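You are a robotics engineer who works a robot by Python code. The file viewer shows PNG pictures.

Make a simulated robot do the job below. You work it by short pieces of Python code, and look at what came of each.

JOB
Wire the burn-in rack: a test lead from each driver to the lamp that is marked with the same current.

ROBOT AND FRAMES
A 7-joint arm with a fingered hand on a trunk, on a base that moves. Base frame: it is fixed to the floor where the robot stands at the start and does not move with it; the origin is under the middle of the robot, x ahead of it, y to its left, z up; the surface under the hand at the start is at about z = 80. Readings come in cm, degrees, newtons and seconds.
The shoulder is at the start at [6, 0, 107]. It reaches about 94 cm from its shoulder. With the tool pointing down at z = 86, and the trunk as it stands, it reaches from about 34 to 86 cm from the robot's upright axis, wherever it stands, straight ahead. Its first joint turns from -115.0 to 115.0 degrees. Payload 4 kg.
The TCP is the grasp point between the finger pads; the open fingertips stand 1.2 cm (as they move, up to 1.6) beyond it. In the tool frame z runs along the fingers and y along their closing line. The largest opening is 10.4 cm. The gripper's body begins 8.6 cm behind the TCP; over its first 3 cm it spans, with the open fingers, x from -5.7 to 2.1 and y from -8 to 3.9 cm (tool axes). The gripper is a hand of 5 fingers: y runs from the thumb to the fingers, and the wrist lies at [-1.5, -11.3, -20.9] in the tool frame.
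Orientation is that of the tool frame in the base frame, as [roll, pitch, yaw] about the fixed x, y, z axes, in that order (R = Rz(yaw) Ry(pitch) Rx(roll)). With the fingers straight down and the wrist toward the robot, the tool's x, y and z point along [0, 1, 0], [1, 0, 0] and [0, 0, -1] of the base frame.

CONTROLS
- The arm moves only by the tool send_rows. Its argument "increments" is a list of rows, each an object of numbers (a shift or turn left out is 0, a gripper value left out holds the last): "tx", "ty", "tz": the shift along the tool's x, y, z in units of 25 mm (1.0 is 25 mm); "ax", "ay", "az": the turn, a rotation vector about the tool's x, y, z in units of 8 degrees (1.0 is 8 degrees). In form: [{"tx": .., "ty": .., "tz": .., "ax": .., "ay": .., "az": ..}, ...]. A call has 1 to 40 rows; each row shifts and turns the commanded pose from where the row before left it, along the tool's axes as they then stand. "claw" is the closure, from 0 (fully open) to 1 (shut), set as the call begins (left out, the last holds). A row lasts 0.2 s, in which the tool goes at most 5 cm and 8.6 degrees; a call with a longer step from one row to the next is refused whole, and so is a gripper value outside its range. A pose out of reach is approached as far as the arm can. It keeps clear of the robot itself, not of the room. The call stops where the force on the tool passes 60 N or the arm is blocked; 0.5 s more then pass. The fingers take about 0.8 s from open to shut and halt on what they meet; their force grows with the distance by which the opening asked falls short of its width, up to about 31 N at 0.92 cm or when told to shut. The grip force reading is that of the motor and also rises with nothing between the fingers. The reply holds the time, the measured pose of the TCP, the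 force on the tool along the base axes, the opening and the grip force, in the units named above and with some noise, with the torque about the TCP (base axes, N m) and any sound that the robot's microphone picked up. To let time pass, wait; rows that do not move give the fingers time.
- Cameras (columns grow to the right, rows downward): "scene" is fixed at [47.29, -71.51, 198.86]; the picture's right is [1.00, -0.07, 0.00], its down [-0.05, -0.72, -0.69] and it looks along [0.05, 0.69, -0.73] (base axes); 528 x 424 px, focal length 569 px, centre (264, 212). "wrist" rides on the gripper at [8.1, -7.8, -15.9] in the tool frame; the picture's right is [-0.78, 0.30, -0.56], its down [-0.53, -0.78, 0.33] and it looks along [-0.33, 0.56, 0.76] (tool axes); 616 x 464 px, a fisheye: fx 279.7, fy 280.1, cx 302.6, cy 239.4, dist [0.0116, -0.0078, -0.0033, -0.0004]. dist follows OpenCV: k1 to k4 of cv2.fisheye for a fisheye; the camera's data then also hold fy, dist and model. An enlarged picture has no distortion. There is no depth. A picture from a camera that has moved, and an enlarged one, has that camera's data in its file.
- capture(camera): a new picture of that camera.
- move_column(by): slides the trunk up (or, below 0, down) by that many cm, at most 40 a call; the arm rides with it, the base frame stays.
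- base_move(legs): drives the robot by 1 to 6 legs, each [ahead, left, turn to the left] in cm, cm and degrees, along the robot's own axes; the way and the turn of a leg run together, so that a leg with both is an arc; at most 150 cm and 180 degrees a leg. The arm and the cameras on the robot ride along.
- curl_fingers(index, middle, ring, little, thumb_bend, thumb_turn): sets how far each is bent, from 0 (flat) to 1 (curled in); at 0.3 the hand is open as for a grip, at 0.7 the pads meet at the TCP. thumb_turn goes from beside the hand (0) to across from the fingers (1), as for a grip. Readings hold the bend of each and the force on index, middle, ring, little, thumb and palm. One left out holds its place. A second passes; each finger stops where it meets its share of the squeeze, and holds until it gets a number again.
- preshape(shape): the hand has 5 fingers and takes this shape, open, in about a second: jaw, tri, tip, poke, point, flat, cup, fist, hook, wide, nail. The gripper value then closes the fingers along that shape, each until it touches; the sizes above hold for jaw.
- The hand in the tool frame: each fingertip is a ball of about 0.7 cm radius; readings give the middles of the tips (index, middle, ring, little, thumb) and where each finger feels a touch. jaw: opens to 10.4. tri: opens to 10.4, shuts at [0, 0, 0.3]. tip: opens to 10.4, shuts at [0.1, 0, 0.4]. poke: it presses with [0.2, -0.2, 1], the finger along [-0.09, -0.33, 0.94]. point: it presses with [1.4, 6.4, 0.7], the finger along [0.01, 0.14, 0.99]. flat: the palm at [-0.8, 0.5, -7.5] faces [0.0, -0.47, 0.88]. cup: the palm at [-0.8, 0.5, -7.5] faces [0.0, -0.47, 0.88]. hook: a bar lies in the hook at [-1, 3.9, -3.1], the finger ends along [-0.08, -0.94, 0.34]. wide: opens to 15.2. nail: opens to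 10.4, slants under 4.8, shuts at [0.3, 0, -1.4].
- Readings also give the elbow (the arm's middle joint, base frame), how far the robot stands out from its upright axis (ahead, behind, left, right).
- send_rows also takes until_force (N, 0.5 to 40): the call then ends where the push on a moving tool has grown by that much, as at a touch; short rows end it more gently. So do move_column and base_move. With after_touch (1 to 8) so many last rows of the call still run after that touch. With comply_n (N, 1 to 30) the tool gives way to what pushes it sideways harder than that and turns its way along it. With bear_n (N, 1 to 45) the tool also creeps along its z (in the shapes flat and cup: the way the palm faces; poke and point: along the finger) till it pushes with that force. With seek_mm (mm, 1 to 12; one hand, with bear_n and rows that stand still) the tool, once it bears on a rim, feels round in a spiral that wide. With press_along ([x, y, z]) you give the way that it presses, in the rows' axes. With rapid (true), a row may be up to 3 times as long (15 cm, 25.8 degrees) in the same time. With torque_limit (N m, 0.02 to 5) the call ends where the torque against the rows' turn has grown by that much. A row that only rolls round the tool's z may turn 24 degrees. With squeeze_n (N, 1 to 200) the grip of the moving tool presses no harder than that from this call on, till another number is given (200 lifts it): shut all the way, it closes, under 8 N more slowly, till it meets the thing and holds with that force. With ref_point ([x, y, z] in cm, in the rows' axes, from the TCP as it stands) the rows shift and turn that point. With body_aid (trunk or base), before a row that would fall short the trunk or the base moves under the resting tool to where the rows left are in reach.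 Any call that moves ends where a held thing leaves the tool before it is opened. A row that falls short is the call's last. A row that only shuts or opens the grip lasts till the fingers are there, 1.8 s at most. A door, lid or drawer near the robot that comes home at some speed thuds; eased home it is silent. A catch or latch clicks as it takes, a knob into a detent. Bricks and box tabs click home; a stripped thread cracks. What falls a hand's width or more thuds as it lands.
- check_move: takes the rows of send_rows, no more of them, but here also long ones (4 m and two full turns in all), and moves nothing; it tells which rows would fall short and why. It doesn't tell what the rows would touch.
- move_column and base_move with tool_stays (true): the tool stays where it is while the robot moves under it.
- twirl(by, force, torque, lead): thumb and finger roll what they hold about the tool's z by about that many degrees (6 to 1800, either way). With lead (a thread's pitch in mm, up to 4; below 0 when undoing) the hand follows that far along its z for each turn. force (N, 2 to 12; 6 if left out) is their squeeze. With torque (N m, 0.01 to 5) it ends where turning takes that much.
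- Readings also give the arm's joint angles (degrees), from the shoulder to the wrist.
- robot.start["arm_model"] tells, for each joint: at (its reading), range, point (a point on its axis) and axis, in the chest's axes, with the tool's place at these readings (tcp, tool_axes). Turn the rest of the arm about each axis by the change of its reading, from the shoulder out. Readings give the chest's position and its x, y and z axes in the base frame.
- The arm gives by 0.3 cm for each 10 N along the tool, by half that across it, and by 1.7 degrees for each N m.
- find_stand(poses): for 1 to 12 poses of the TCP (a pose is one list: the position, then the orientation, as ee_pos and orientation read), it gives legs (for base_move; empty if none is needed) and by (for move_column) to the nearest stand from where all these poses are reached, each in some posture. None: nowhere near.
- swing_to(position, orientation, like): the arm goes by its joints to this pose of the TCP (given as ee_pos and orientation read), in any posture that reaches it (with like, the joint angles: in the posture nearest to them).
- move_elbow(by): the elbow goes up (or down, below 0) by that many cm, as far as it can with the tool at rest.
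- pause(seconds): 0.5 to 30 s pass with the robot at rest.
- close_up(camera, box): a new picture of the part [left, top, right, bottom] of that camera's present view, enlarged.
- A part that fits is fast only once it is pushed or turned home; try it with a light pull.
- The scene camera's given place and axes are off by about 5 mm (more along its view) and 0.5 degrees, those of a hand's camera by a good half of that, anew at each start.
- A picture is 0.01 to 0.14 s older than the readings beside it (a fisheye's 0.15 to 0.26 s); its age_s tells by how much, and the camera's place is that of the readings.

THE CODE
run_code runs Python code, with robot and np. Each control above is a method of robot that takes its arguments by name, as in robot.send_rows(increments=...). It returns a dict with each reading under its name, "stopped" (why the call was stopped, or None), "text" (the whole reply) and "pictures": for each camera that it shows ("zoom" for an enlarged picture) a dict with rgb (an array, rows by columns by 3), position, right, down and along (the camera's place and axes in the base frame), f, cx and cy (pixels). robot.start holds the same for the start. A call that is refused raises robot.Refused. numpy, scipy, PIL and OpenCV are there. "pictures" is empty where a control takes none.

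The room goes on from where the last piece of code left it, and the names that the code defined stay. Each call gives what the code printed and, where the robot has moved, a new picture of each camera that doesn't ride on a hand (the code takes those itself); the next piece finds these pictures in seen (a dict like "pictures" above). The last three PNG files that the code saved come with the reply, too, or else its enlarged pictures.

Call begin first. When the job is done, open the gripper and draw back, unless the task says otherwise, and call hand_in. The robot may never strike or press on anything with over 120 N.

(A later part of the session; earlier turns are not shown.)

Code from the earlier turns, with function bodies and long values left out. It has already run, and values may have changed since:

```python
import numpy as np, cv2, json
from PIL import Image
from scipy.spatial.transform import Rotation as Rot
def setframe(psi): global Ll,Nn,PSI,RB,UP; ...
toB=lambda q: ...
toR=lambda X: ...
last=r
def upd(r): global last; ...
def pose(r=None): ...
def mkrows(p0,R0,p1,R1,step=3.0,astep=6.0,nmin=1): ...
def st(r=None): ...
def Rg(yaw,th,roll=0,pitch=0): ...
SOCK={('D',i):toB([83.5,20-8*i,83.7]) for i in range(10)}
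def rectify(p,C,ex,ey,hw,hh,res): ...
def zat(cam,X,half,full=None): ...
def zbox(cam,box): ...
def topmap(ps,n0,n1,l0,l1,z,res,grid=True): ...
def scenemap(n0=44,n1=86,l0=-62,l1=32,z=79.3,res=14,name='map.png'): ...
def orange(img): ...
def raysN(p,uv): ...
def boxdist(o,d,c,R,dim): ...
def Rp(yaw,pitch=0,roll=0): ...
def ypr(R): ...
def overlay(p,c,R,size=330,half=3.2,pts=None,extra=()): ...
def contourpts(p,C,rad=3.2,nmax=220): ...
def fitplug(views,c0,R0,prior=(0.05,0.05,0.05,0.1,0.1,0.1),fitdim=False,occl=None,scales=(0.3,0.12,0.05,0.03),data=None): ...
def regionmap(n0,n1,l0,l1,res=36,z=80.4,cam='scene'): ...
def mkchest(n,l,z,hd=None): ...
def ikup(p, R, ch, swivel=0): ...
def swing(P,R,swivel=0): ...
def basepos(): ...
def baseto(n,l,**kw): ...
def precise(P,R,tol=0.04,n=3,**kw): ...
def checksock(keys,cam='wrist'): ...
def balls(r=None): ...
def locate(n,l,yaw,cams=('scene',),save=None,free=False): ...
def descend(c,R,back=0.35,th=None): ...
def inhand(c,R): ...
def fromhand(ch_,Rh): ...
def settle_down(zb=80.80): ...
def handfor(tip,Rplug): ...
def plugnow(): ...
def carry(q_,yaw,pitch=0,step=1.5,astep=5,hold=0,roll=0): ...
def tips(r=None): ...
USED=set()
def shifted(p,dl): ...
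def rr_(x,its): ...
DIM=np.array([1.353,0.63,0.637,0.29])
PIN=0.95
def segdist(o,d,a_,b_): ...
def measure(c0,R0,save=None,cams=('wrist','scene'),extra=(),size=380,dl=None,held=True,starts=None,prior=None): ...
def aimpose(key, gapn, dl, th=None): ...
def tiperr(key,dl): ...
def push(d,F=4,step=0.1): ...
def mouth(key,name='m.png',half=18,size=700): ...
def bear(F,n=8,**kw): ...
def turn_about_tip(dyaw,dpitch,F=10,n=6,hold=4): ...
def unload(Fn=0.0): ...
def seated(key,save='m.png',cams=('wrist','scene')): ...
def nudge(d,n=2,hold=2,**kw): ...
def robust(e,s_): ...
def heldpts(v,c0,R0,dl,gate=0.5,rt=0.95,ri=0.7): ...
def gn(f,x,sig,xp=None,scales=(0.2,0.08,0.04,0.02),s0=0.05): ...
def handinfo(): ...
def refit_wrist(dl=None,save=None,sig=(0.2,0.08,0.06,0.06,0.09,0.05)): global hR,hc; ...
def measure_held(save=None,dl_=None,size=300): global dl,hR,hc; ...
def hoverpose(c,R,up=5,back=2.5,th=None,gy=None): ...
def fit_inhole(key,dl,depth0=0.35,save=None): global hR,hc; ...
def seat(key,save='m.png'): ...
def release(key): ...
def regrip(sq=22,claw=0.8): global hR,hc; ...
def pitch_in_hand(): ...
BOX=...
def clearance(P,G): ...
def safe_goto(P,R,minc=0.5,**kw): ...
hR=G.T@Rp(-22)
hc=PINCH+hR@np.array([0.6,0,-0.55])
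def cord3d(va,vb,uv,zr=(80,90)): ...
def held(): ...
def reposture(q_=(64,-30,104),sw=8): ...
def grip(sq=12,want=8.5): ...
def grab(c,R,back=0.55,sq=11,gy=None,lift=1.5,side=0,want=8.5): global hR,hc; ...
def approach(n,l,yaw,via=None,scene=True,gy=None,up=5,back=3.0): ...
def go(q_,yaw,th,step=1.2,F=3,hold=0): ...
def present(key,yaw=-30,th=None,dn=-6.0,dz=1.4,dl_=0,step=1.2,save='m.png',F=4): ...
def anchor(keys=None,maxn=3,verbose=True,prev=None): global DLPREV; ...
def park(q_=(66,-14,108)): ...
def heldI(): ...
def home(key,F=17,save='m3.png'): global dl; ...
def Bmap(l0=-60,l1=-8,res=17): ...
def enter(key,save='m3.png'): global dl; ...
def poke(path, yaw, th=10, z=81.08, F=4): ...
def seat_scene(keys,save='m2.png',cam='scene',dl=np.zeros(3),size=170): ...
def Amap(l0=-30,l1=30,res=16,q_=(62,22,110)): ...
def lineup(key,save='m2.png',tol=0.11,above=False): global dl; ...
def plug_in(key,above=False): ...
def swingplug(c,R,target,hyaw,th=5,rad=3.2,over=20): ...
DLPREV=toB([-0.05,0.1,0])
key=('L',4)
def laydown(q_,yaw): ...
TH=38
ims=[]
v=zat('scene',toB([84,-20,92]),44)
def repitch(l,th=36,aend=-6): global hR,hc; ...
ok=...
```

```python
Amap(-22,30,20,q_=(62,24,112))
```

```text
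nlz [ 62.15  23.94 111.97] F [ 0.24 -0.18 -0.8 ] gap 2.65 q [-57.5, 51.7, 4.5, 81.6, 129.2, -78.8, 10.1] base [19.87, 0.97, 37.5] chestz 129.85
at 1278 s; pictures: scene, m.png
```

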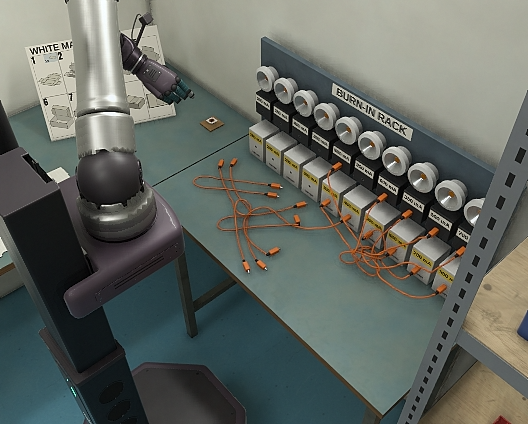

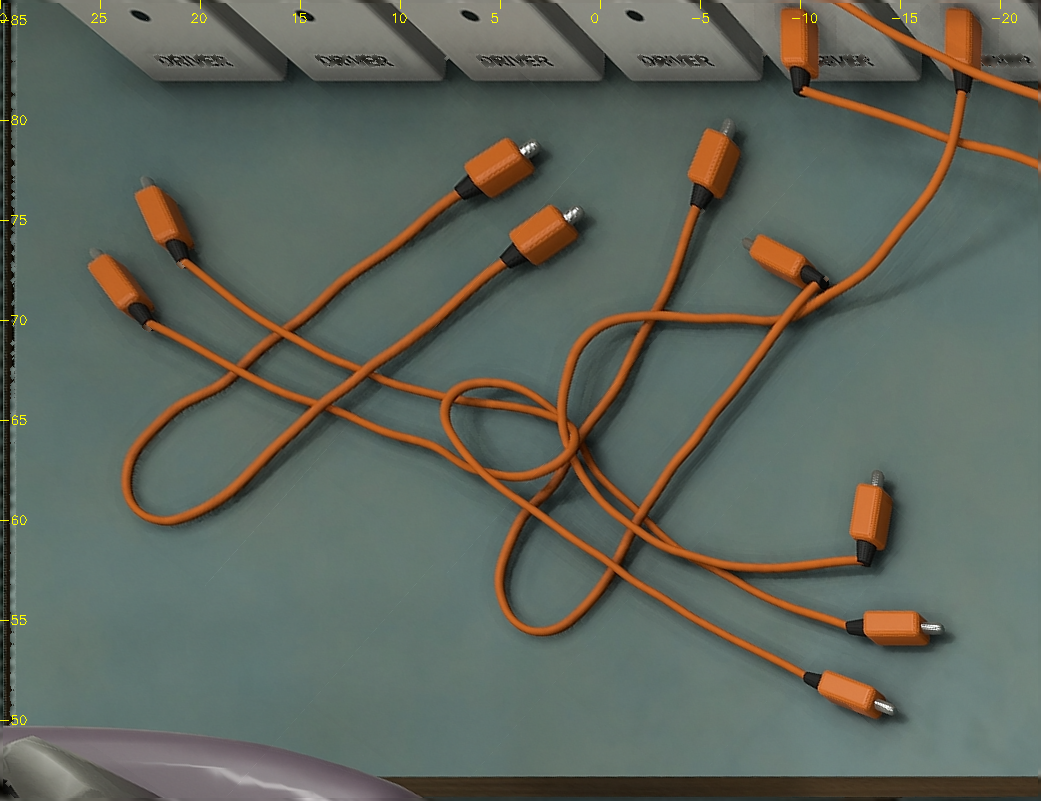

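```python
def do_driver(key,n,l,yaw,gy=None,via=None,mids=(),pyaw=-15,above=False):
    global TH
    TH=36; c,R=locate(n,l,yaw)
    c,R=approach(*toR(c)[:2],ypr(R)[0],scene=False,via=via,gy=gy,up=5.5); assert grab(c,R,gy=gy,back=0.4)
    for q_,y_,t_ in mids: go(q_,y_,t_,step=1.0)
    if abs(last['joint angles'][2])>18: upd(robot.move_elbow(by=5))
    assert present(key,yaw=pyaw); st()
    ok=plug_in(key,above=above); print(key,ok); return ok
key=('D',3)
ok=do_driver(key,77.9,-5.7,-18,gy=-12,via=((64,4,104),0))
if ok: Amap(-22,30,16,q_=(62,24,112))
```

```text
plug [77.83 -5.73 80.63] [-21.97   0.01   0.  ] [(192, 220)]
nlz [74.87 -4.21 86.44] F [ 0.31  0.17 -0.25] gap 2.65 q [-31.6, 81.1, -7.6, 79.2, 114.7, -47.6, 22.4] base [19.87, 0.97, 37.5] chestz 129.73
plug [77.98 -5.52 80.63] [-21.66   0.    -0.  ] [(189, 220)]
balls [array([77.3 , -6.99, 80.95]), array([78.1 , -3.16, 81.06])] ff [0.1, 0.0, 0.0, 0.0, 2.2, 0.1] [None, None, None, None, [-0.5, -2.19, 1.17]]
ff [5.9, 0.0, 0.1, 0.1, 7.9, 0.0]
sq 18.7 ff 8.0 8.0 gap 0.76
sq 25.7125 ff 10.5 10.4 gap 0.76
refit [-0.2   0.16  0.01] [ 1.3 -2.   3.4] inl 206 257
pinch in plug [-0.21  0.26  0.44] pitch 34.0 yaw -1.2
refit [ 0.19 -0.15  0.05] [-0.4 -2.1 -0.9] inl 202 241
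measure [(203, 236), (238, 249)] pinch in plug [-0.42  0.42  0.52] pitch 34.2 yaw -3.1 dl [ 0.    0.27 -0.09]
ff 10.5 F [-0.23 -0.1   0.03]
nlz [76.52 -4.43 85.58] F [-0.23 -0.1   0.03] gap 0.75 q [-34.4, 86.5, -10.7, 73.6, 115.5, -50.1, 30.2] base [19.87, 0.97, 37.5] chestz 129.88
refit [ 0.05  0.36 -0.05] [ 0.7 -0.6 -0.4] inl 239 304
tip err [-0.48  0.03  0.09] [-0.64  0.59  3.13] dl [ 0.02 -0.07  0.05]
STOPPED: stopped in row 9: the force on the tool changed by as much as was asked; the commanded pose now lies on the row's line, as far along as the tool got
refit [-0.22 -0.19  0.06] [-0.4 -3.5  3.6] inl 228 258
F [0.87 1.47 0.4 ] ff 21.3 free fit tip [0.18 0.06 0.17]
depth 0.22 ypr [2.9 3.  4.6] off [0. 0.] inl 194 229
refit [-0.03 -0.05  0.06] [-0.3  0.8  0.6] inl 213 245
F [-5.44  0.12  2.3 ] ff 25.6 free fit tip [ 0.34 -0.04 -0.13]
depth 0.31 ypr [4.  2.6 2.6] off [0.01 0.  ] inl 204 221
  >> heard: snap
moved [0.74 0.14 0.29] F [-16.73   1.32   4.6 ] ff 26.0 26.9
depth 0.92 ypr [-1.  -0.4  2.8] off [0.02 0.  ] inl 189 217
eased F [-3.1  -0.27  2.9 ]
SEAT ('D', 3) depth 0.95 [-2.2 -0.3  3.4] 261 300
('D', 3) True
nlz [ 62.07  23.98 112.06] F [-0.66  0.23  0.8 ] gap 2.77 q [-57.8, 51.4, 3.9, 81.7, 129.5, -78.8, 9.7] base [19.87, 0.97, 37.5] chestz 129.88
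at 1320 s; pictures: scene, m2.png, m3.png, m.png
```

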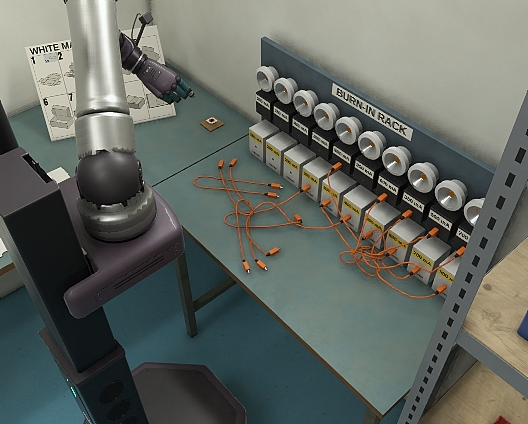

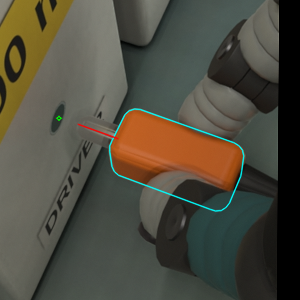

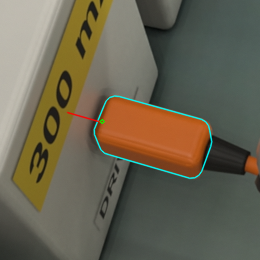

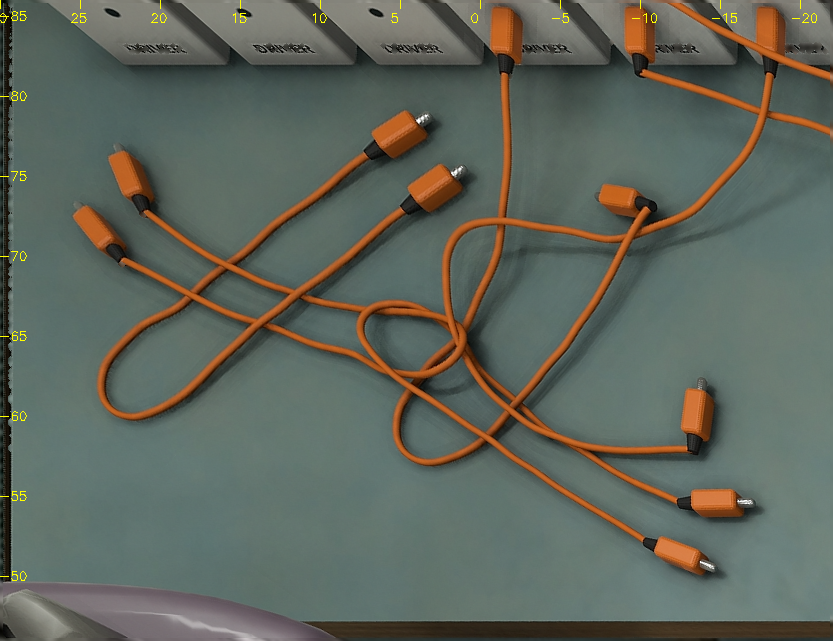

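```python
assert safe_goto(toB([62,10,112]),Rg(0,38)); baseto(16.5,-3); upd(robot.move_column(by=-5)); st(); print(basepos())
key=('D',2)
ok=do_driver(key,77.6,5,-57,gy=-46,via=((64,12,102),-20),mids=(((77.3,4.5,84.5),-30,42),))
if ok: Amap(-22,30,16,q_=(60,28,112))
```

```text
nlz [ 61.88  18.04 107.05] F [-0.24  0.18 -0.5 ] gap 2.77 q [-51.3, 39.2, 0.0, 107.9, 122.3, -64.1, 16.5] base [14.66, 7.08, 37.6] chestz 124.92
(array([15.95, -3.26]), 37.6)
plug [77.6   5.01 80.63] [-57.  -0.   0.] [(203, 220)]
nlz [75.83  7.89 86.57] F [0.27 0.17 0.11] gap 2.77 q [-28.2, 85.0, 0.2, 50.2, 141.7, -82.1, 15.6] base [14.66, 7.07, 37.6] chestz 124.45
plug [77.7   5.44 80.63] [-57.1   -0.    -0.01] [(183, 220)]
balls [array([75.99,  4.86, 80.78]), array([79.05,  7.59, 80.91])] ff [0.1, 0.0, 0.0, 0.0, 2.0, 0.0] [None, None, None, None, [-0.55, -2.23, 1.09]]
ff [6.6, 0.1, 0.1, 0.1, 8.3, 0.1]
sq 18.7 ff 7.8 7.6 gap 0.93
sq 27.06578947368421 ff 11.5 11.5 gap 0.97
refit [ 0.14 -0.01  0.01] [ 1.7 -1.8  3. ] inl 217 245
pinch in plug [-0.58  0.32  0.41] pitch 34.1 yaw -2.4
refit [-0.13 -0.02  0.01] [ 0.2 -1.4 -0.8] inl 209 248
measure [(211, 243), (258, 264)] pinch in plug [-0.5   0.38  0.49] pitch 34.1 yaw -4.0 dl [ 0.14  0.12 -0.1 ]
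ff 11.5 F [ 0.24  0.04 -0.01]
nlz [76.65  3.57 85.35] F [ 0.24  0.04 -0.01] gap 0.97 q [-36.2, 80.5, -12.9, 78.9, 117.5, -49.0, 28.2] base [14.66, 7.07, 37.6] chestz 125.61
refit [ 0.19  0.15 -0.01] [ 0.5 -2.9 -0.4] inl 244 279
tip err [-0.75 -0.02  0.25] [-0.65  2.91  2.77] dl [ 0.12  0.03 -0.01]
refit [ 0.   -0.11  0.02] [ 0.4 -1.6  0.1] inl 232 259
tip err [-0.58 -0.1   0.05] [-0.61  4.54  3.13] dl [ 0.13  0.04 -0.05]
refit [-0.15  0.07 -0.02] [-0.6  0.1  3.9] inl 243 243
F [-4.3  -0.37  0.1 ] ff 24.7 free fit tip [0.26 0.06 0.15]
depth 0.28 ypr [3.3 3.4 3.4] off [0. 0.] inl 203 220
  >> heard: snap
moved [0.92 0.19 0.27] F [-16.4   -0.07   3.2 ] ff 25.9 26.0
depth 0.95 ypr [-0.1 -1.5  1.9] off [ 0.01 -0.  ] inl 196 217
eased F [-2.36  0.54  0.8 ]
SEAT ('D', 2) depth 0.95 [-0.5 -0.3  2. ] 257 300
('D', 2) True
nlz [ 59.67  27.99 111.75] F [-0.17  0.42  0.36] gap 2.45 q [-58.0, 40.6, 3.8, 92.5, 130.4, -78.5, 9.7] base [14.66, 7.07, 37.6] chestz 124.77
at 1368 s; pictures: scene, m2.png, m3.png, m.png
```

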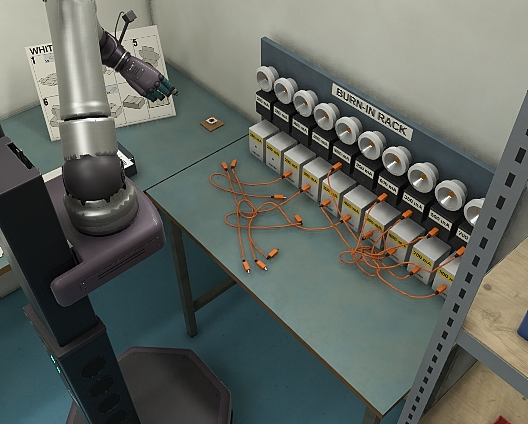

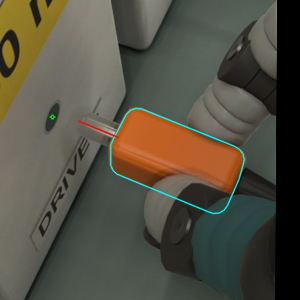

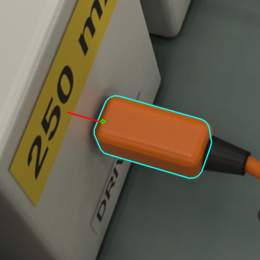

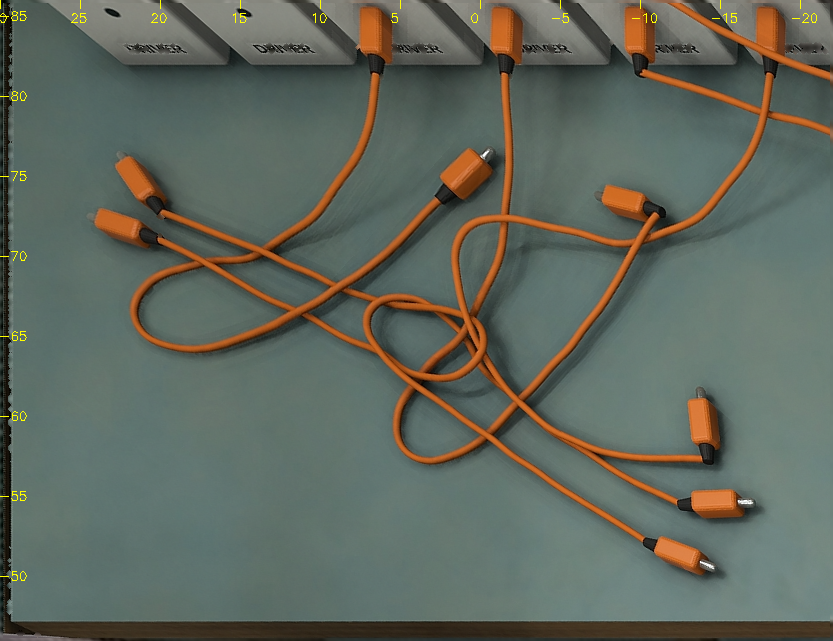

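```python
key=('D',0); TH=36
c,R=locate(74.8,21.3,37)
c,R=approach(*toR(c)[:2],ypr(R)[0],scene=False,up=5.5)
upd(robot.send_rows(increments=[{}]*3,claw=0.81)); print(last['finger_gap'])
ok=grab(c,R,back=0.35,side=-0.1); print(ok); assert ok
go((76.5,20.5,84.5),10,40)
if abs(last['joint angles'][2])>18: upd(robot.move_elbow(by=5))
assert present(key,yaw=-5); st()
ok=plug_in(key); print(key,ok)
if ok: Amap(-22,30,16,q_=(60,28,112))
```

```text
plug [74.56 21.16 80.63] [34.75 -0.    0.  ] [(175, 220)]
nlz [71.75 18.88 86.25] F [ 0.66  0.04 -0.3 ] gap 2.45 q [-45.2, 70.5, -10.4, 99.1, 65.3, -36.2, 43.6] base [14.66, 7.07, 37.6] chestz 124.75
plug [74.54 21.51 80.63] [34.4  -0.   -0.02] [(193, 220)]
1.71
balls [array([74.98, 19.93, 80.84]), array([73.19, 22.79, 81.03])] ff [0.4, 0.0, 0.1, 0.0, 1.9, 0.0] [[-0.5, 1.86, 1.23], None, None, None, [-0.48, -1.95, 0.97]]
ff [9.4, 0.1, 0.0, 0.1, 11.7, 0.1]
sq 18.7 ff 8.0 7.9 gap 1.01
sq 26.0379746835443 ff 10.6 10.6 gap 0.9
refit [-0.02  0.34 -0.02] [-1.5  0.5  5.3] inl 217 260
pinch in plug [-0.34  0.01  0.36] pitch 36.4 yaw 5.6
True
refit [ 0.1  -0.19  0.05] [ 1.2 -2.8 -1.8] inl 207 242
measure [(198, 241), (214, 214)] pinch in plug [-0.52  0.34  0.57] pitch 35.1 yaw 3.2 dl [ 0.1   0.03 -0.1 ]
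ff 10.2 F [-0.19 -0.31 -0.42]
nlz [76.45 19.7  85.41] F [-0.19 -0.31 -0.42] gap 0.9 q [-41.8, 83.5, -0.1, 65.7, 111.2, -63.4, 25.5] base [14.66, 7.07, 37.6] chestz 124.85
refit [ 0.02 -0.01  0.  ] [-0.7 -0.   0.5] inl 210 244
tip err [-0.77  0.24  0.06] [0.61 0.16 1.76] dl [ 0.02  0.08 -0.03]
refit [-0.24  0.08 -0.02] [ 0.   0.4 -0.2] inl 200 245
tip err [-0.83  0.02  0.07] [ 0.42 -0.22  1.78] dl [0.11 0.04 0.01]
STOPPED: stopped in row 9: the force on the tool changed by as much as was asked; the commanded pose now lies on the row's line, as far along as the tool got
refit [ 0.17 -0.07  0.06] [ 0.5 -3.   2.3] inl 249 250
F [-0.82  0.25  0.5 ] ff 20.4 free fit tip [0.3  0.07 0.09]
depth 0.31 ypr [2.  1.8 3.7] off [ 0.02 -0.  ] inl 223 229
  >> heard: snap
moved [0.91 0.09 0.06] F [-15.91  -0.57   4.4 ] ff 26.1 25.9
depth 0.86 ypr [-2.3 -1.4  4.3] off [ 0.04 -0.01] inl 201 218
eased F [-3.3   2.27  1.3 ]
SEAT ('D', 0) depth 0.89 [-1.8 -0.5  5.2] 255 300
('D', 0) True
nlz [ 60.28  28.35 112.18] F [-0.42  0.39  0.45] gap 2.49 q [-49.7, 42.1, 14.9, 91.1, 124.4, -83.3, 12.1] base [14.66, 7.07, 37.6] chestz 125.06
at 1412 s; pictures: scene, m2.png, m3.png, m.png
```

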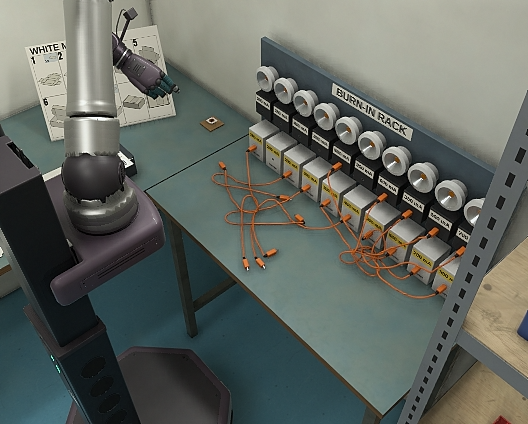

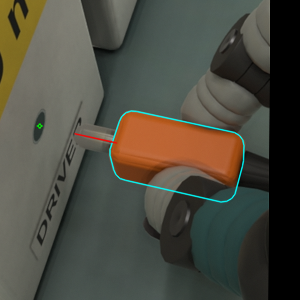

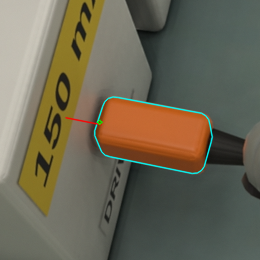

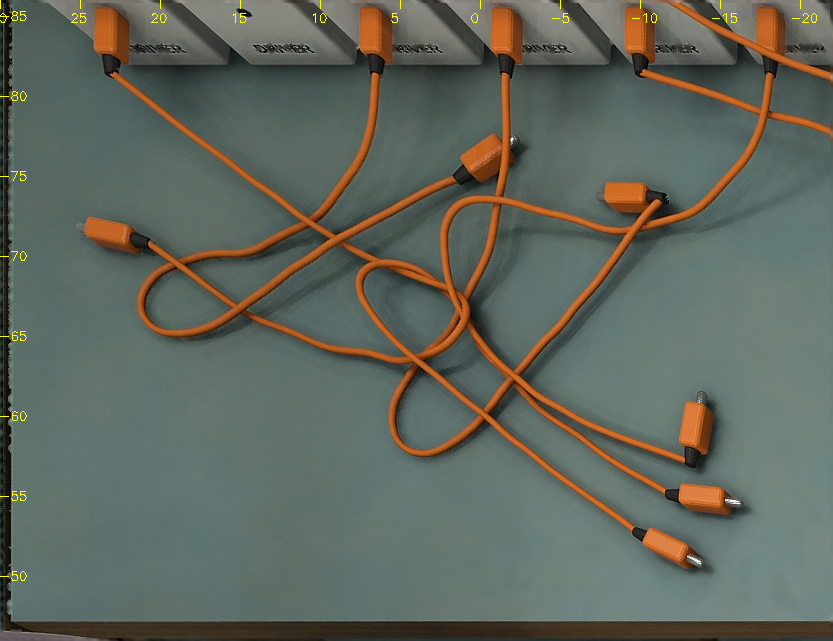

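```python
key=('L',5); TH=37
c,R=locate(76.2,-0.4,-57)
c,R=approach(*toR(c)[:2],ypr(R)[0],scene=False,via=((64,12,102),-20),gy=-48,up=6); ok=grab(c,R,gy=-50,back=0.55,want=10); print(ok); assert ok
go((75,-1,88),-50,50); go((76,-8,95),-55,62); st(); go((77,-16,98.5),-55,62,step=1.0,hold=1); st(); go((78.5,-24,99.5),-55,62,step=0.9,hold=2); st()
Image.fromarray(zbox('scene',[200,130,400,290])['rgb']).resize((792,636)).save('m.png')
```

```text
plug [76.12 -0.48 80.63] [-55.27   0.    -0.  ] [(180, 220)]
nlz [74.36  2.17 86.7 ] F [ 0.25  0.05 -0.33] gap 2.49 q [-22.7, 81.5, 2.2, 60.2, 136.3, -77.2, 20.4] base [14.66, 7.07, 37.6] chestz 124.86
plug [76.2  -0.23 80.63] [-54.92  -0.    -0.01] [(178, 220)]
balls [array([74.26, -1.  , 81.1 ]), array([77.2 ,  1.81, 81.19])] ff [0.1, 0.0, 0.1, 0.1, 0.0, 0.0] None
ff [11.9, 0.1, 0.1, 0.0, 11.8, 0.0]
refit [ 0.18  0.11 -0.01] [-0.9  0.4  3.1] inl 227 255
pinch in plug [-0.84  0.23  0.36] pitch 37.5 yaw 0.4
True
nlz [76.2  -7.97 94.97] F [-0.57  1.06 -0.3 ] gap 0.29 q [-23.6, 80.6, -9.8, 64.2, 130.8, -80.4, 36.7] base [14.66, 7.07, 37.6] chestz 126.03
nlz [ 76.94 -16.02  98.6 ] F [-0.84  0.39 -0.5 ] gap 0.29 q [-17.9, 74.5, -13.5, 71.5, 127.0, -73.4, 34.1] base [14.66, 7.07, 37.6] chestz 125.98
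nlz [ 78.57 -24.09  99.36] F [-0.05  0.24 -0.36] gap 0.29 q [-10.8, 74.6, -16.4, 70.0, 123.6, -67.8, 30.2] base [14.66, 7.07, 37.6] chestz 125.73
at 1442 s; pictures: scene, m2.png, m.png
```

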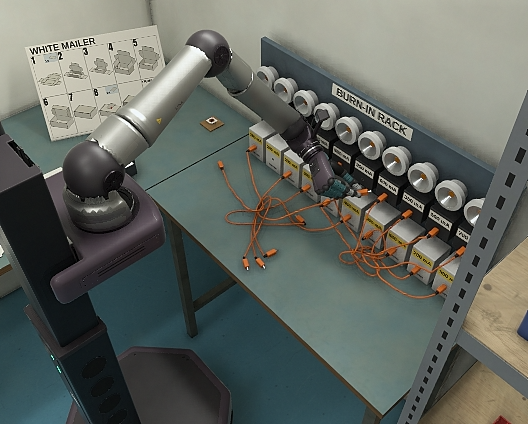

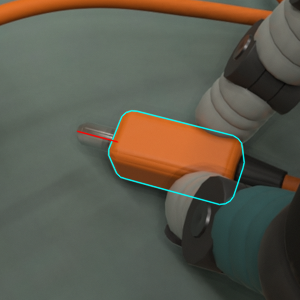

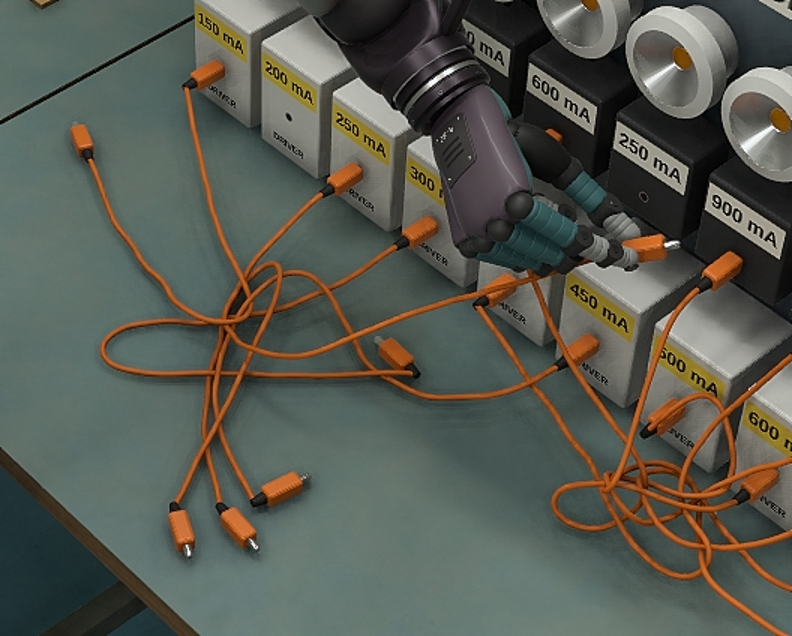

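```python
def finish_lamp(key,pyaw=-20):
    ok=present(key,yaw=pyaw,th=47,dz=0.7,dn=-6.0)
    if not ok or pitch_in_hand()<24:
        refit_wrist(sig=(0.3,0.2,0.2,0.1,0.3,0.1)); inl=measure_held('m.png')
        if pitch_in_hand()<24:
            repitch(toR(SOCK[key])[1]); nudge(toB([-2.2,0,-0.1]),n=3,hold=0)
        ok=present(key,yaw=pyaw,th=47,dz=0.7,dn=-5.6)
    assert ok and 22<pitch_in_hand()<56
    ok=plug_in(key); print(key,ok); return ok
ok=finish_lamp(key)
if ok: Amap(-22,30,18,q_=(60,28,112))
```

```text
refit [ 0.13  0.18 -0.07] [-0.6  2.3 -0.2] inl 241 272
measure [(255, 267), (241, 252)] pinch in plug [-1.05  0.2   0.75] pitch 37.6 yaw 0.5 dl [ 0.06  0.07 -0.1 ]
ff 11.6 F [ 0.08  0.12 -0.44]
refit [-0.13 -0.08  0.01] [-0.4 -0.8  0.5] inl 231 255
tip err [-0.72  0.1   0.03] [0.24 1.22 0.45] dl [ 0.06  0.13 -0.11]
STOPPED: stopped in row 9: the force on the tool changed by as much as was asked; the commanded pose now lies on the row's line, as far along as the tool got
refit [ 0.   -0.08  0.03] [-0.2  2.   0.9] inl 228 262
F [-3.22  0.07 -0.4 ] ff 12.1 free fit tip [ 0.32 -0.   -0.01]
depth 0.33 ypr [ 1.7 -0.2  0.5] off [-0.  0.] inl 213 233
  >> heard: snap
moved [0.79 0.03 0.07] F [-15.32  -0.14   0.1 ] ff 12.8 12.8
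anchor [ 0.   0.1 -0.1] [] []
depth 0.98 ypr [ 2.   5.5 -2.6] off [ 0.02 -0.01] inl 213 236
eased F [-2.94  0.1  -2.6 ]
anchor [ 0.   0.1 -0.1] [] []
SEAT ('L', 5) depth 0.89 [ 0.1  1.5 -2.2] 263 300
('L', 5) True
nlz [ 59.85  28.13 112.  ] F [-0.45  0.37  0.54] gap 2.31 q [-60.0, 41.0, 0.9, 92.2, 131.7, -77.5, 8.6] base [14.66, 7.07, 37.6] chestz 125.11
at 1465 s; pictures: scene, m2.png, m3.png, m.png
```

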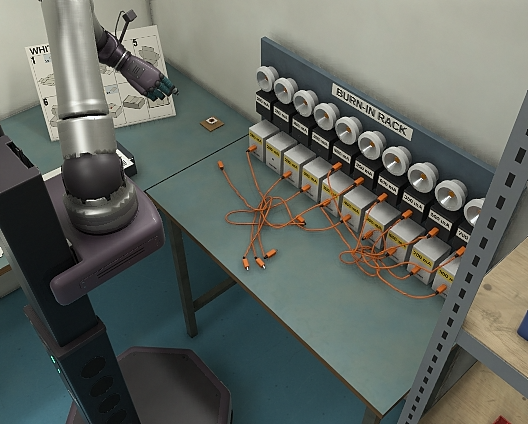

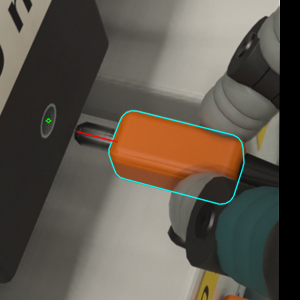

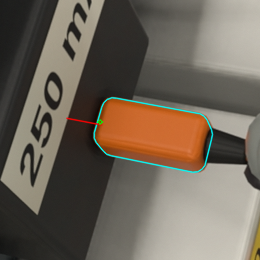

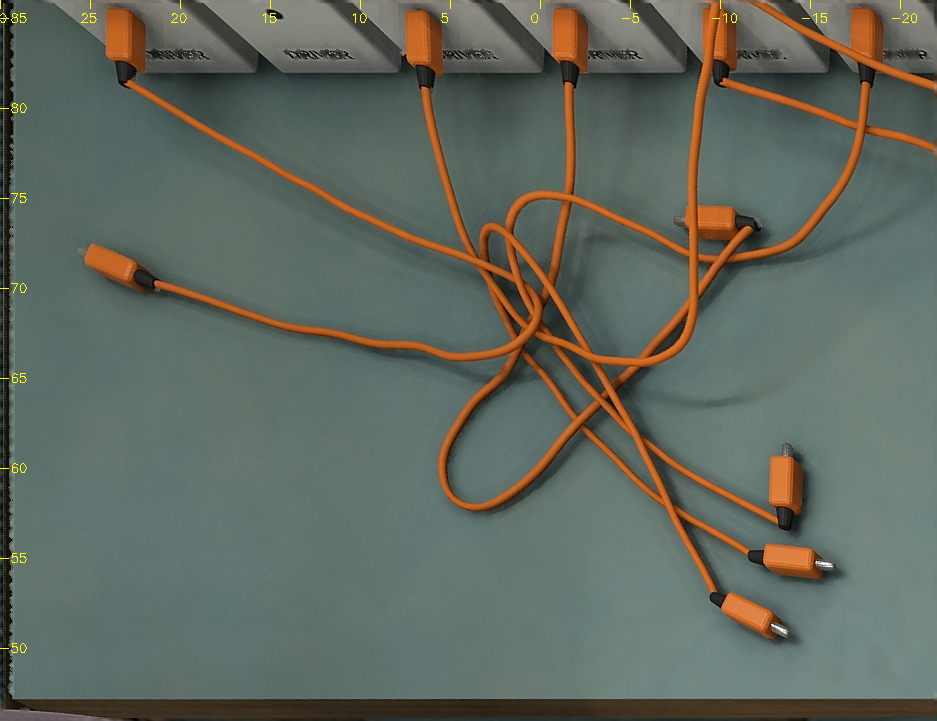

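```python
key=('D',1); TH=36
c,R=locate(51.9,-11.7,-120)
assert safe_goto(toB([56,6,106]),Rg(-50,36))
c,R=approach(*toR(c)[:2],ypr(R)[0],scene=False,gy=-114,up=5.5)
upd(robot.send_rows(increments=[{}]*3,claw=0.81))
ok=grab(c,R,gy=-116,back=0.4,side=-0.1,want=10); print(ok); assert ok
go((53,-8,88),-85,38); go((58,6,90),-35,40); st(); go((68,14,89),0,42); go((75,12.5,87),0,42); st()
if abs(last['joint angles'][2])>18: upd(robot.move_elbow(by=5))
ok=present(key,yaw=-8,dz=1.8,dn=-5.5); print(ok)
Image.fromarray(zbox('scene',[200,130,340,280])['rgb']).save('m2.png')
```

```text
plug [ 51.82 -11.76  80.63] [-116.77    0.      0.02] [(186, 220)]
nlz [53.58 -9.   86.3 ] F [ 0.15  0.28 -0.18] gap 2.31 q [16.5, 78.4, 25.3, 82.9, 145.2, -79.1, 63.2] base [14.66, 7.07, 37.6] chestz 125.28
plug [ 51.65 -11.6   80.63] [-116.28   -0.     -0.01] [(179, 220)]
balls [array([ 50.47, -10.29,  80.9 ]), array([ 53.49, -11.92,  81.07])] ff [2.0, 0.0, 0.0, 0.1, 2.0, 0.0] [[-0.53, 1.8, 1.12], None, None, None, [-0.44, -1.9, 1.06]]
ff [12.2, 0.1, 0.1, 0.0, 12.3, 0.0]
sq 18.7 ff 8.1 8.0 gap 0.82
sq 29 ff 12.5 12.5 gap 0.78
refit [ 0.16  0.18 -0.  ] [-0.4 -1.6  5.9] inl 245 288
pinch in plug [-0.48  0.02  0.48] pitch 34.5 yaw 5.5
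True
nlz [58.03  6.23 90.22] F [-0.48  0.36 -1.2 ] gap 0.79 q [-18.3, 71.5, 27.3, 99.7, 110.2, -80.1, 53.6] base [14.66, 7.07, 37.6] chestz 125.25
nlz [74.84 12.52 87.31] F [-0.83 -0.75  0.5 ] gap 0.82 q [-21.2, 76.6, 18.7, 85.2, 83.4, -67.9, 31.6] base [14.66, 7.07, 37.6] chestz 125.25
refit [-0.13  0.14 -0.06] [ 0.6  3.4 -5.9] inl 221 293
measure [(216, 284), (211, 213)] pinch in plug [-0.65  0.25  0.87] pitch 39.3 yaw -1.0 dl [-0.02  0.06 -0.1 ]
ff 12.6 F [ 0.28 -0.39 -0.37]
True
at 1507 s; pictures: scene, m.png, m2.png
```

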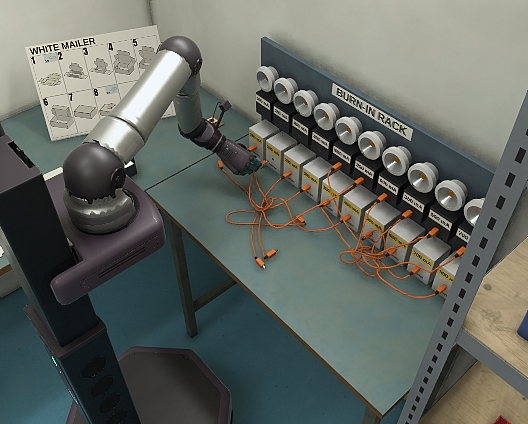

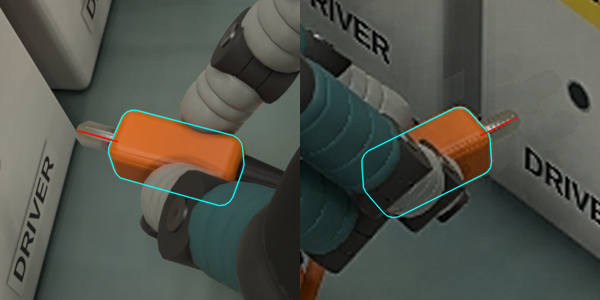

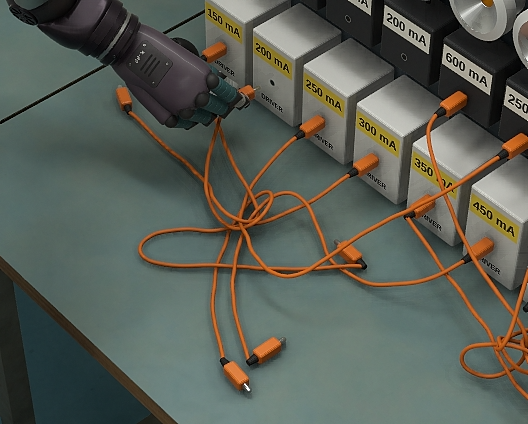

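```python
ok=plug_in(key,above=True); print(key,ok)
if ok: Amap(-22,30,18,q_=(60,28,112))
```

```text
refit [-0.11 -0.05  0.01] [ 0.3 -0.6  0.8] inl 216 260
tip err [-0.72 -0.04  0.26] [0.45 0.65 3.15] dl [0.07 0.08 0.04]
refit [ 0.   -0.07  0.01] [ 0.1 -0.6  0.5] inl 201 246
tip err [-0.62  0.06  0.01] [0.87 1.31 3.28] dl [0.02 0.04 0.02]
refit [0.01 0.04 0.  ] [-0.2 -0.3  1.9] inl 203 258
F [-4.08  0.09  0.8 ] ff 27.0 free fit tip [0.26 0.01 0.03]
depth 0.27 ypr [3.2 1.5 2.8] off [-0.  0.] inl 181 213
  >> heard: snap
moved [0.96 0.21 0.05] F [-15.44  -1.93   4.7 ] ff 30.1 29.1
depth 0.96 ypr [1.4 2.1 0.9] off [ 0. -0.] inl 180 218
eased F [-2.28 -0.52  0.9 ]
SEAT ('D', 1) depth 0.96 [0.5 0.4 0.3] 263 300
('D', 1) True
nlz [ 59.79  27.9  111.95] F [-0.58 -0.07  0.24] gap 2.55 q [-37.2, 45.6, 33.1, 92.6, 115.0, -90.6, 18.0] base [14.66, 7.07, 37.6] chestz 125.23
at 1527 s; pictures: scene, m2.png, m3.png, m.png
```

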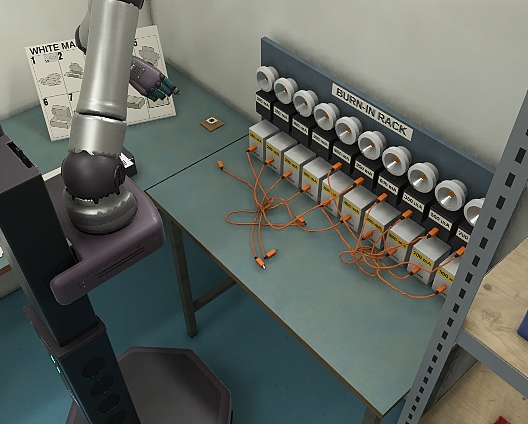

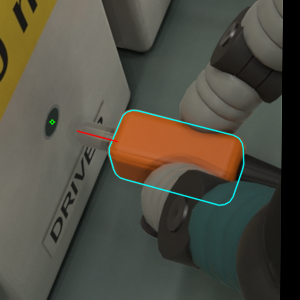

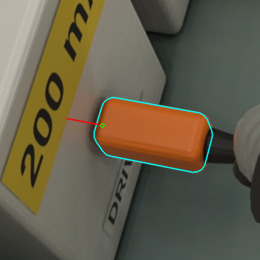

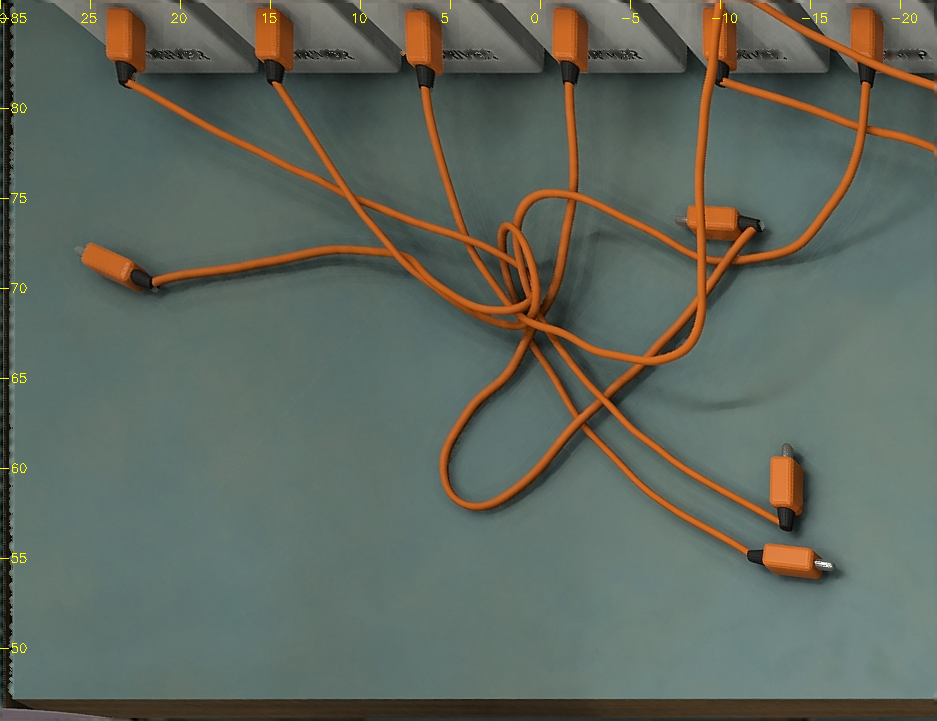

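```python
key=('L',2); TH=34
upd(robot.move_elbow(by=5))
c,R=locate(59,-13.6,0)
c,R=approach(*toR(c)[:2],ypr(R)[0],scene=False,via=((56,4,106),0),gy=0,up=5.5)
upd(robot.send_rows(increments=[{}]*3,claw=0.81))
ok=grab(c,R,gy=-3,back=0.25,side=-0.15,want=10); print(ok)
```

```text
plug [ 59.03 -13.7   80.63] [-0.99  0.   -0.  ] [(185, 220)]
nlz [ 55.4  -13.48  86.57] F [ 0.38 -0.03 -0.33] gap 2.55 q [-11.1, 73.2, -6.5, 129.5, 44.6, -56.9, 75.9] base [14.66, 7.07, 37.6] chestz 125.11
plug [ 58.96 -13.45  80.63] [-0.73 -0.   -0.01] [(194, 220)]
balls [array([ 58.46, -15.04,  80.89]), array([ 58.64, -11.62,  81.08])] ff [1.5, 0.0, 0.1, 0.0, 0.9, 0.1] [[-0.53, 1.76, 1.13], None, None, None, [-0.51, -1.85, 1.12]]
ff [12.0, 0.0, 0.0, 0.0, 14.5, 0.0]
sq 18.7 ff 10.5 10.5 gap 0.14
refit [ 0.06  0.31 -0.03] [-2.7  1.   5.3] inl 205 251
pinch in plug [-0.34  0.15  0.37] pitch 34.8 yaw 5.8
True
at 1547 s; pictures: scene, m.png, m2.png
```

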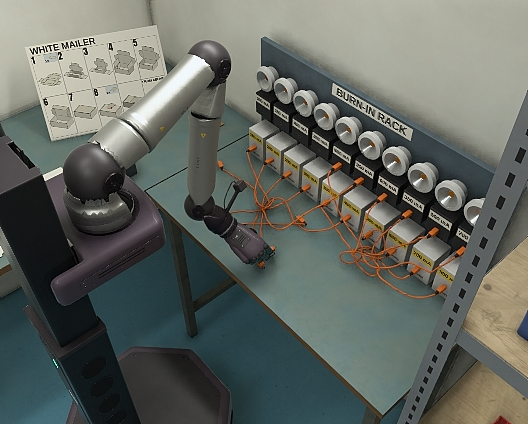

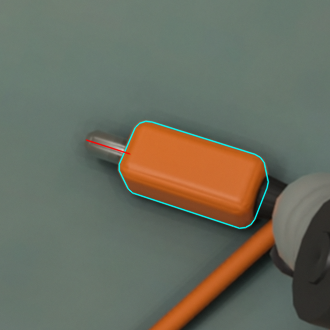

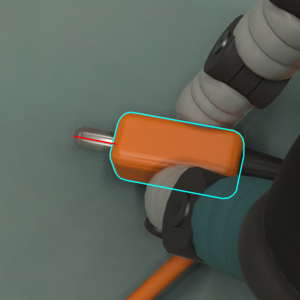

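```python
import inspect
print(st())
print(held(), key, sorted(USED))
```

```text
nlz [ 58.23 -13.36  82.54] F [ 0.23  0.   -0.43] gap 0.14 q [-11.3, 78.2, -6.1, 119.7, 50.1, -52.6, 72.0] base [14.66, 7.07, 37.6] chestz 125.11
None
True ('L', 2) [('D', 0), ('D', 1), ('D', 2), ('D', 3), ('D', 4), ('D', 5), ('D', 6), ('D', 7), ('D', 8), ('D', 9), ('L', 4), ('L', 5), ('L', 6), ('L', 7), ('L', 8), ('L', 9)]
at 1547 s; pictures: none, as the robot has not moved
```

```python
from PIL import Image
r=robot.capture(camera='scene'); Image.fromarray(r['pictures']['scene']['rgb']).resize((1056,848)).save('a.png')
r=robot.capture(camera='wrist'); Image.fromarray(r['pictures']['wrist']['rgb']).resize((1232,928)).save('b.png')
```

```text
at 1547 s; pictures: a.png, b.png
```

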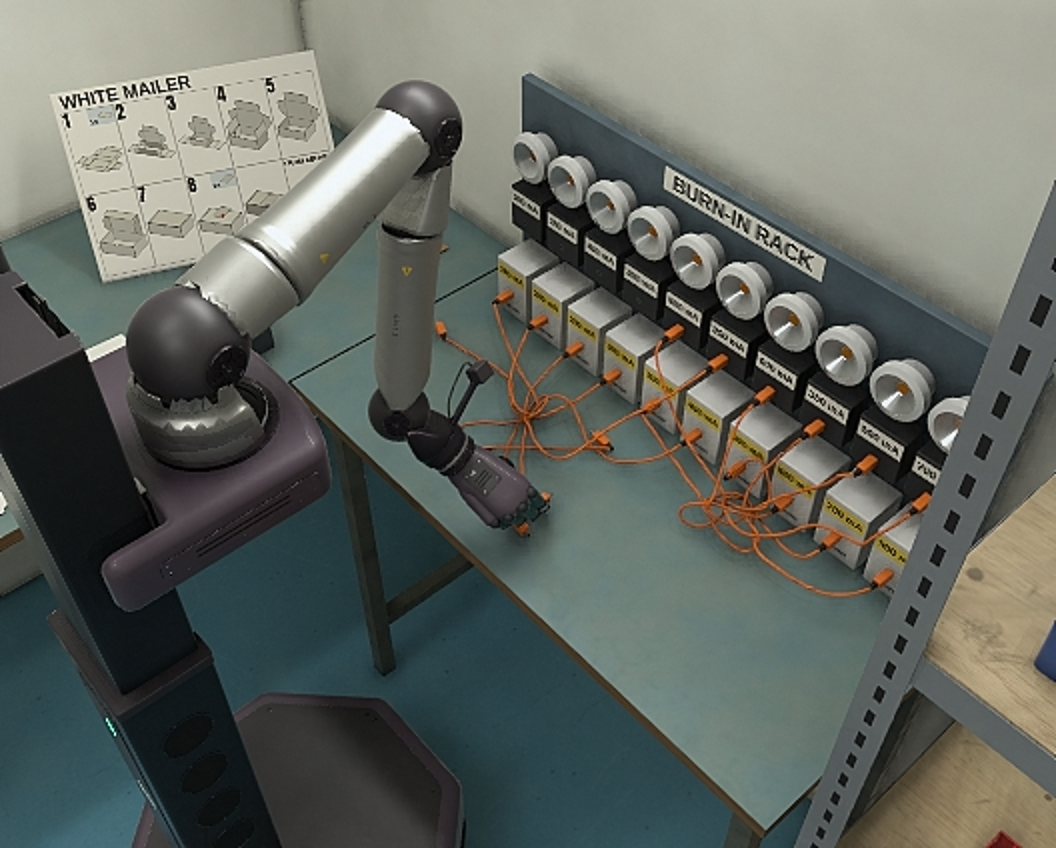

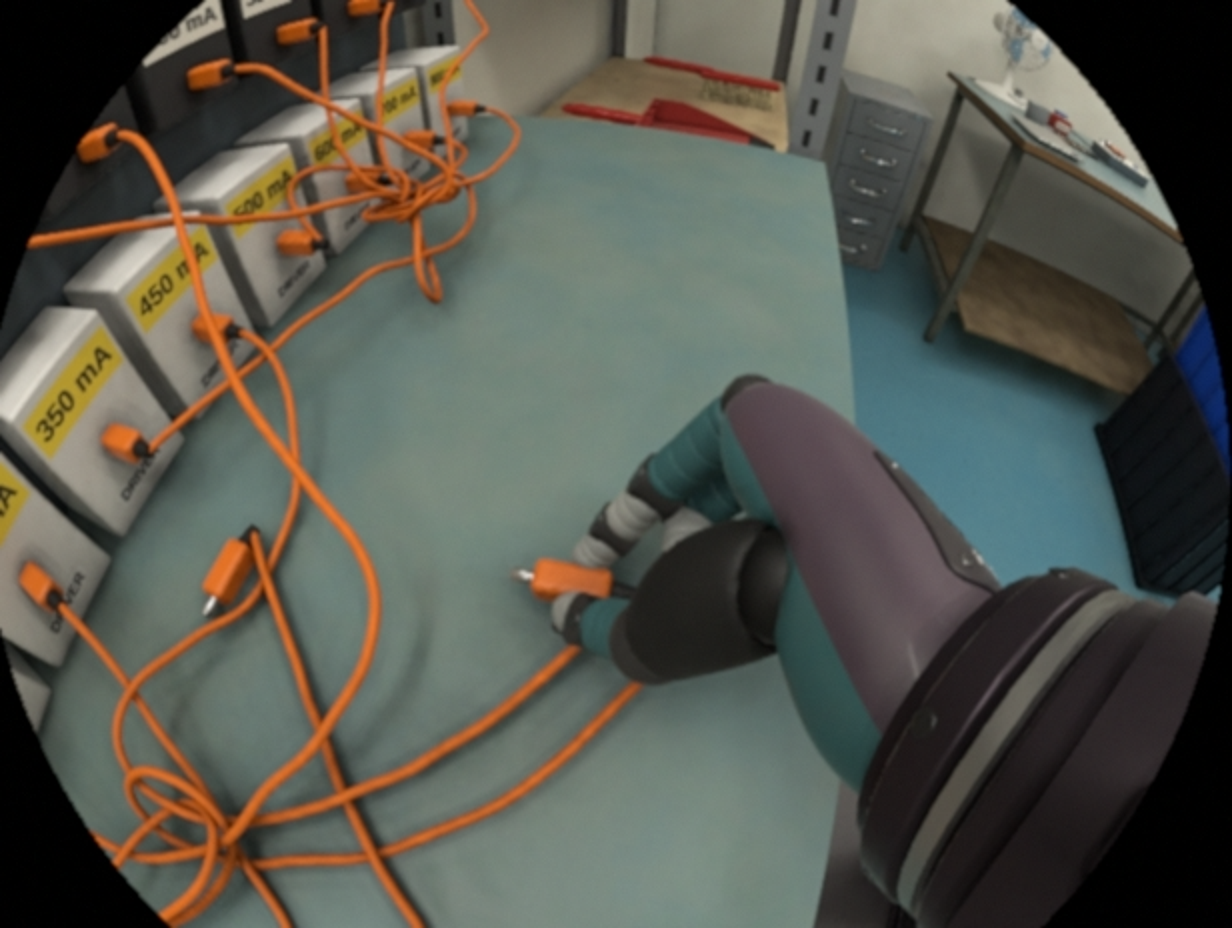

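```python
go((59,-11,89),-3,40)
print(toR(last['ft_force']),last['finger forces'])
go((65,-5,95),-10,52,hold=2)
print(toR(last['ft_force']),last['finger forces']); st()
r=robot.capture(camera='wrist'); Image.fromarray(r['pictures']['wrist']['rgb']).resize((1232,928)).save('b.png')
```

```text
[-0.06 -0.58 -0.1 ] [10.4, 0.1, 0.0, 0.0, 10.4, 0.0]
[-0.64 -0.01 -0.2 ] [10.5, 0.0, 0.0, 0.1, 10.4, 0.0]
nlz [64.78 -5.33 95.18] F [-0.31 -0.21 -0.22] gap 0.14 q [-22.5, 61.5, 1.0, 119.9, 76.5, -62.0, 66.5] base [14.66, 7.07, 37.6] chestz 125.23
at 1555 s; pictures: scene, b.png
```

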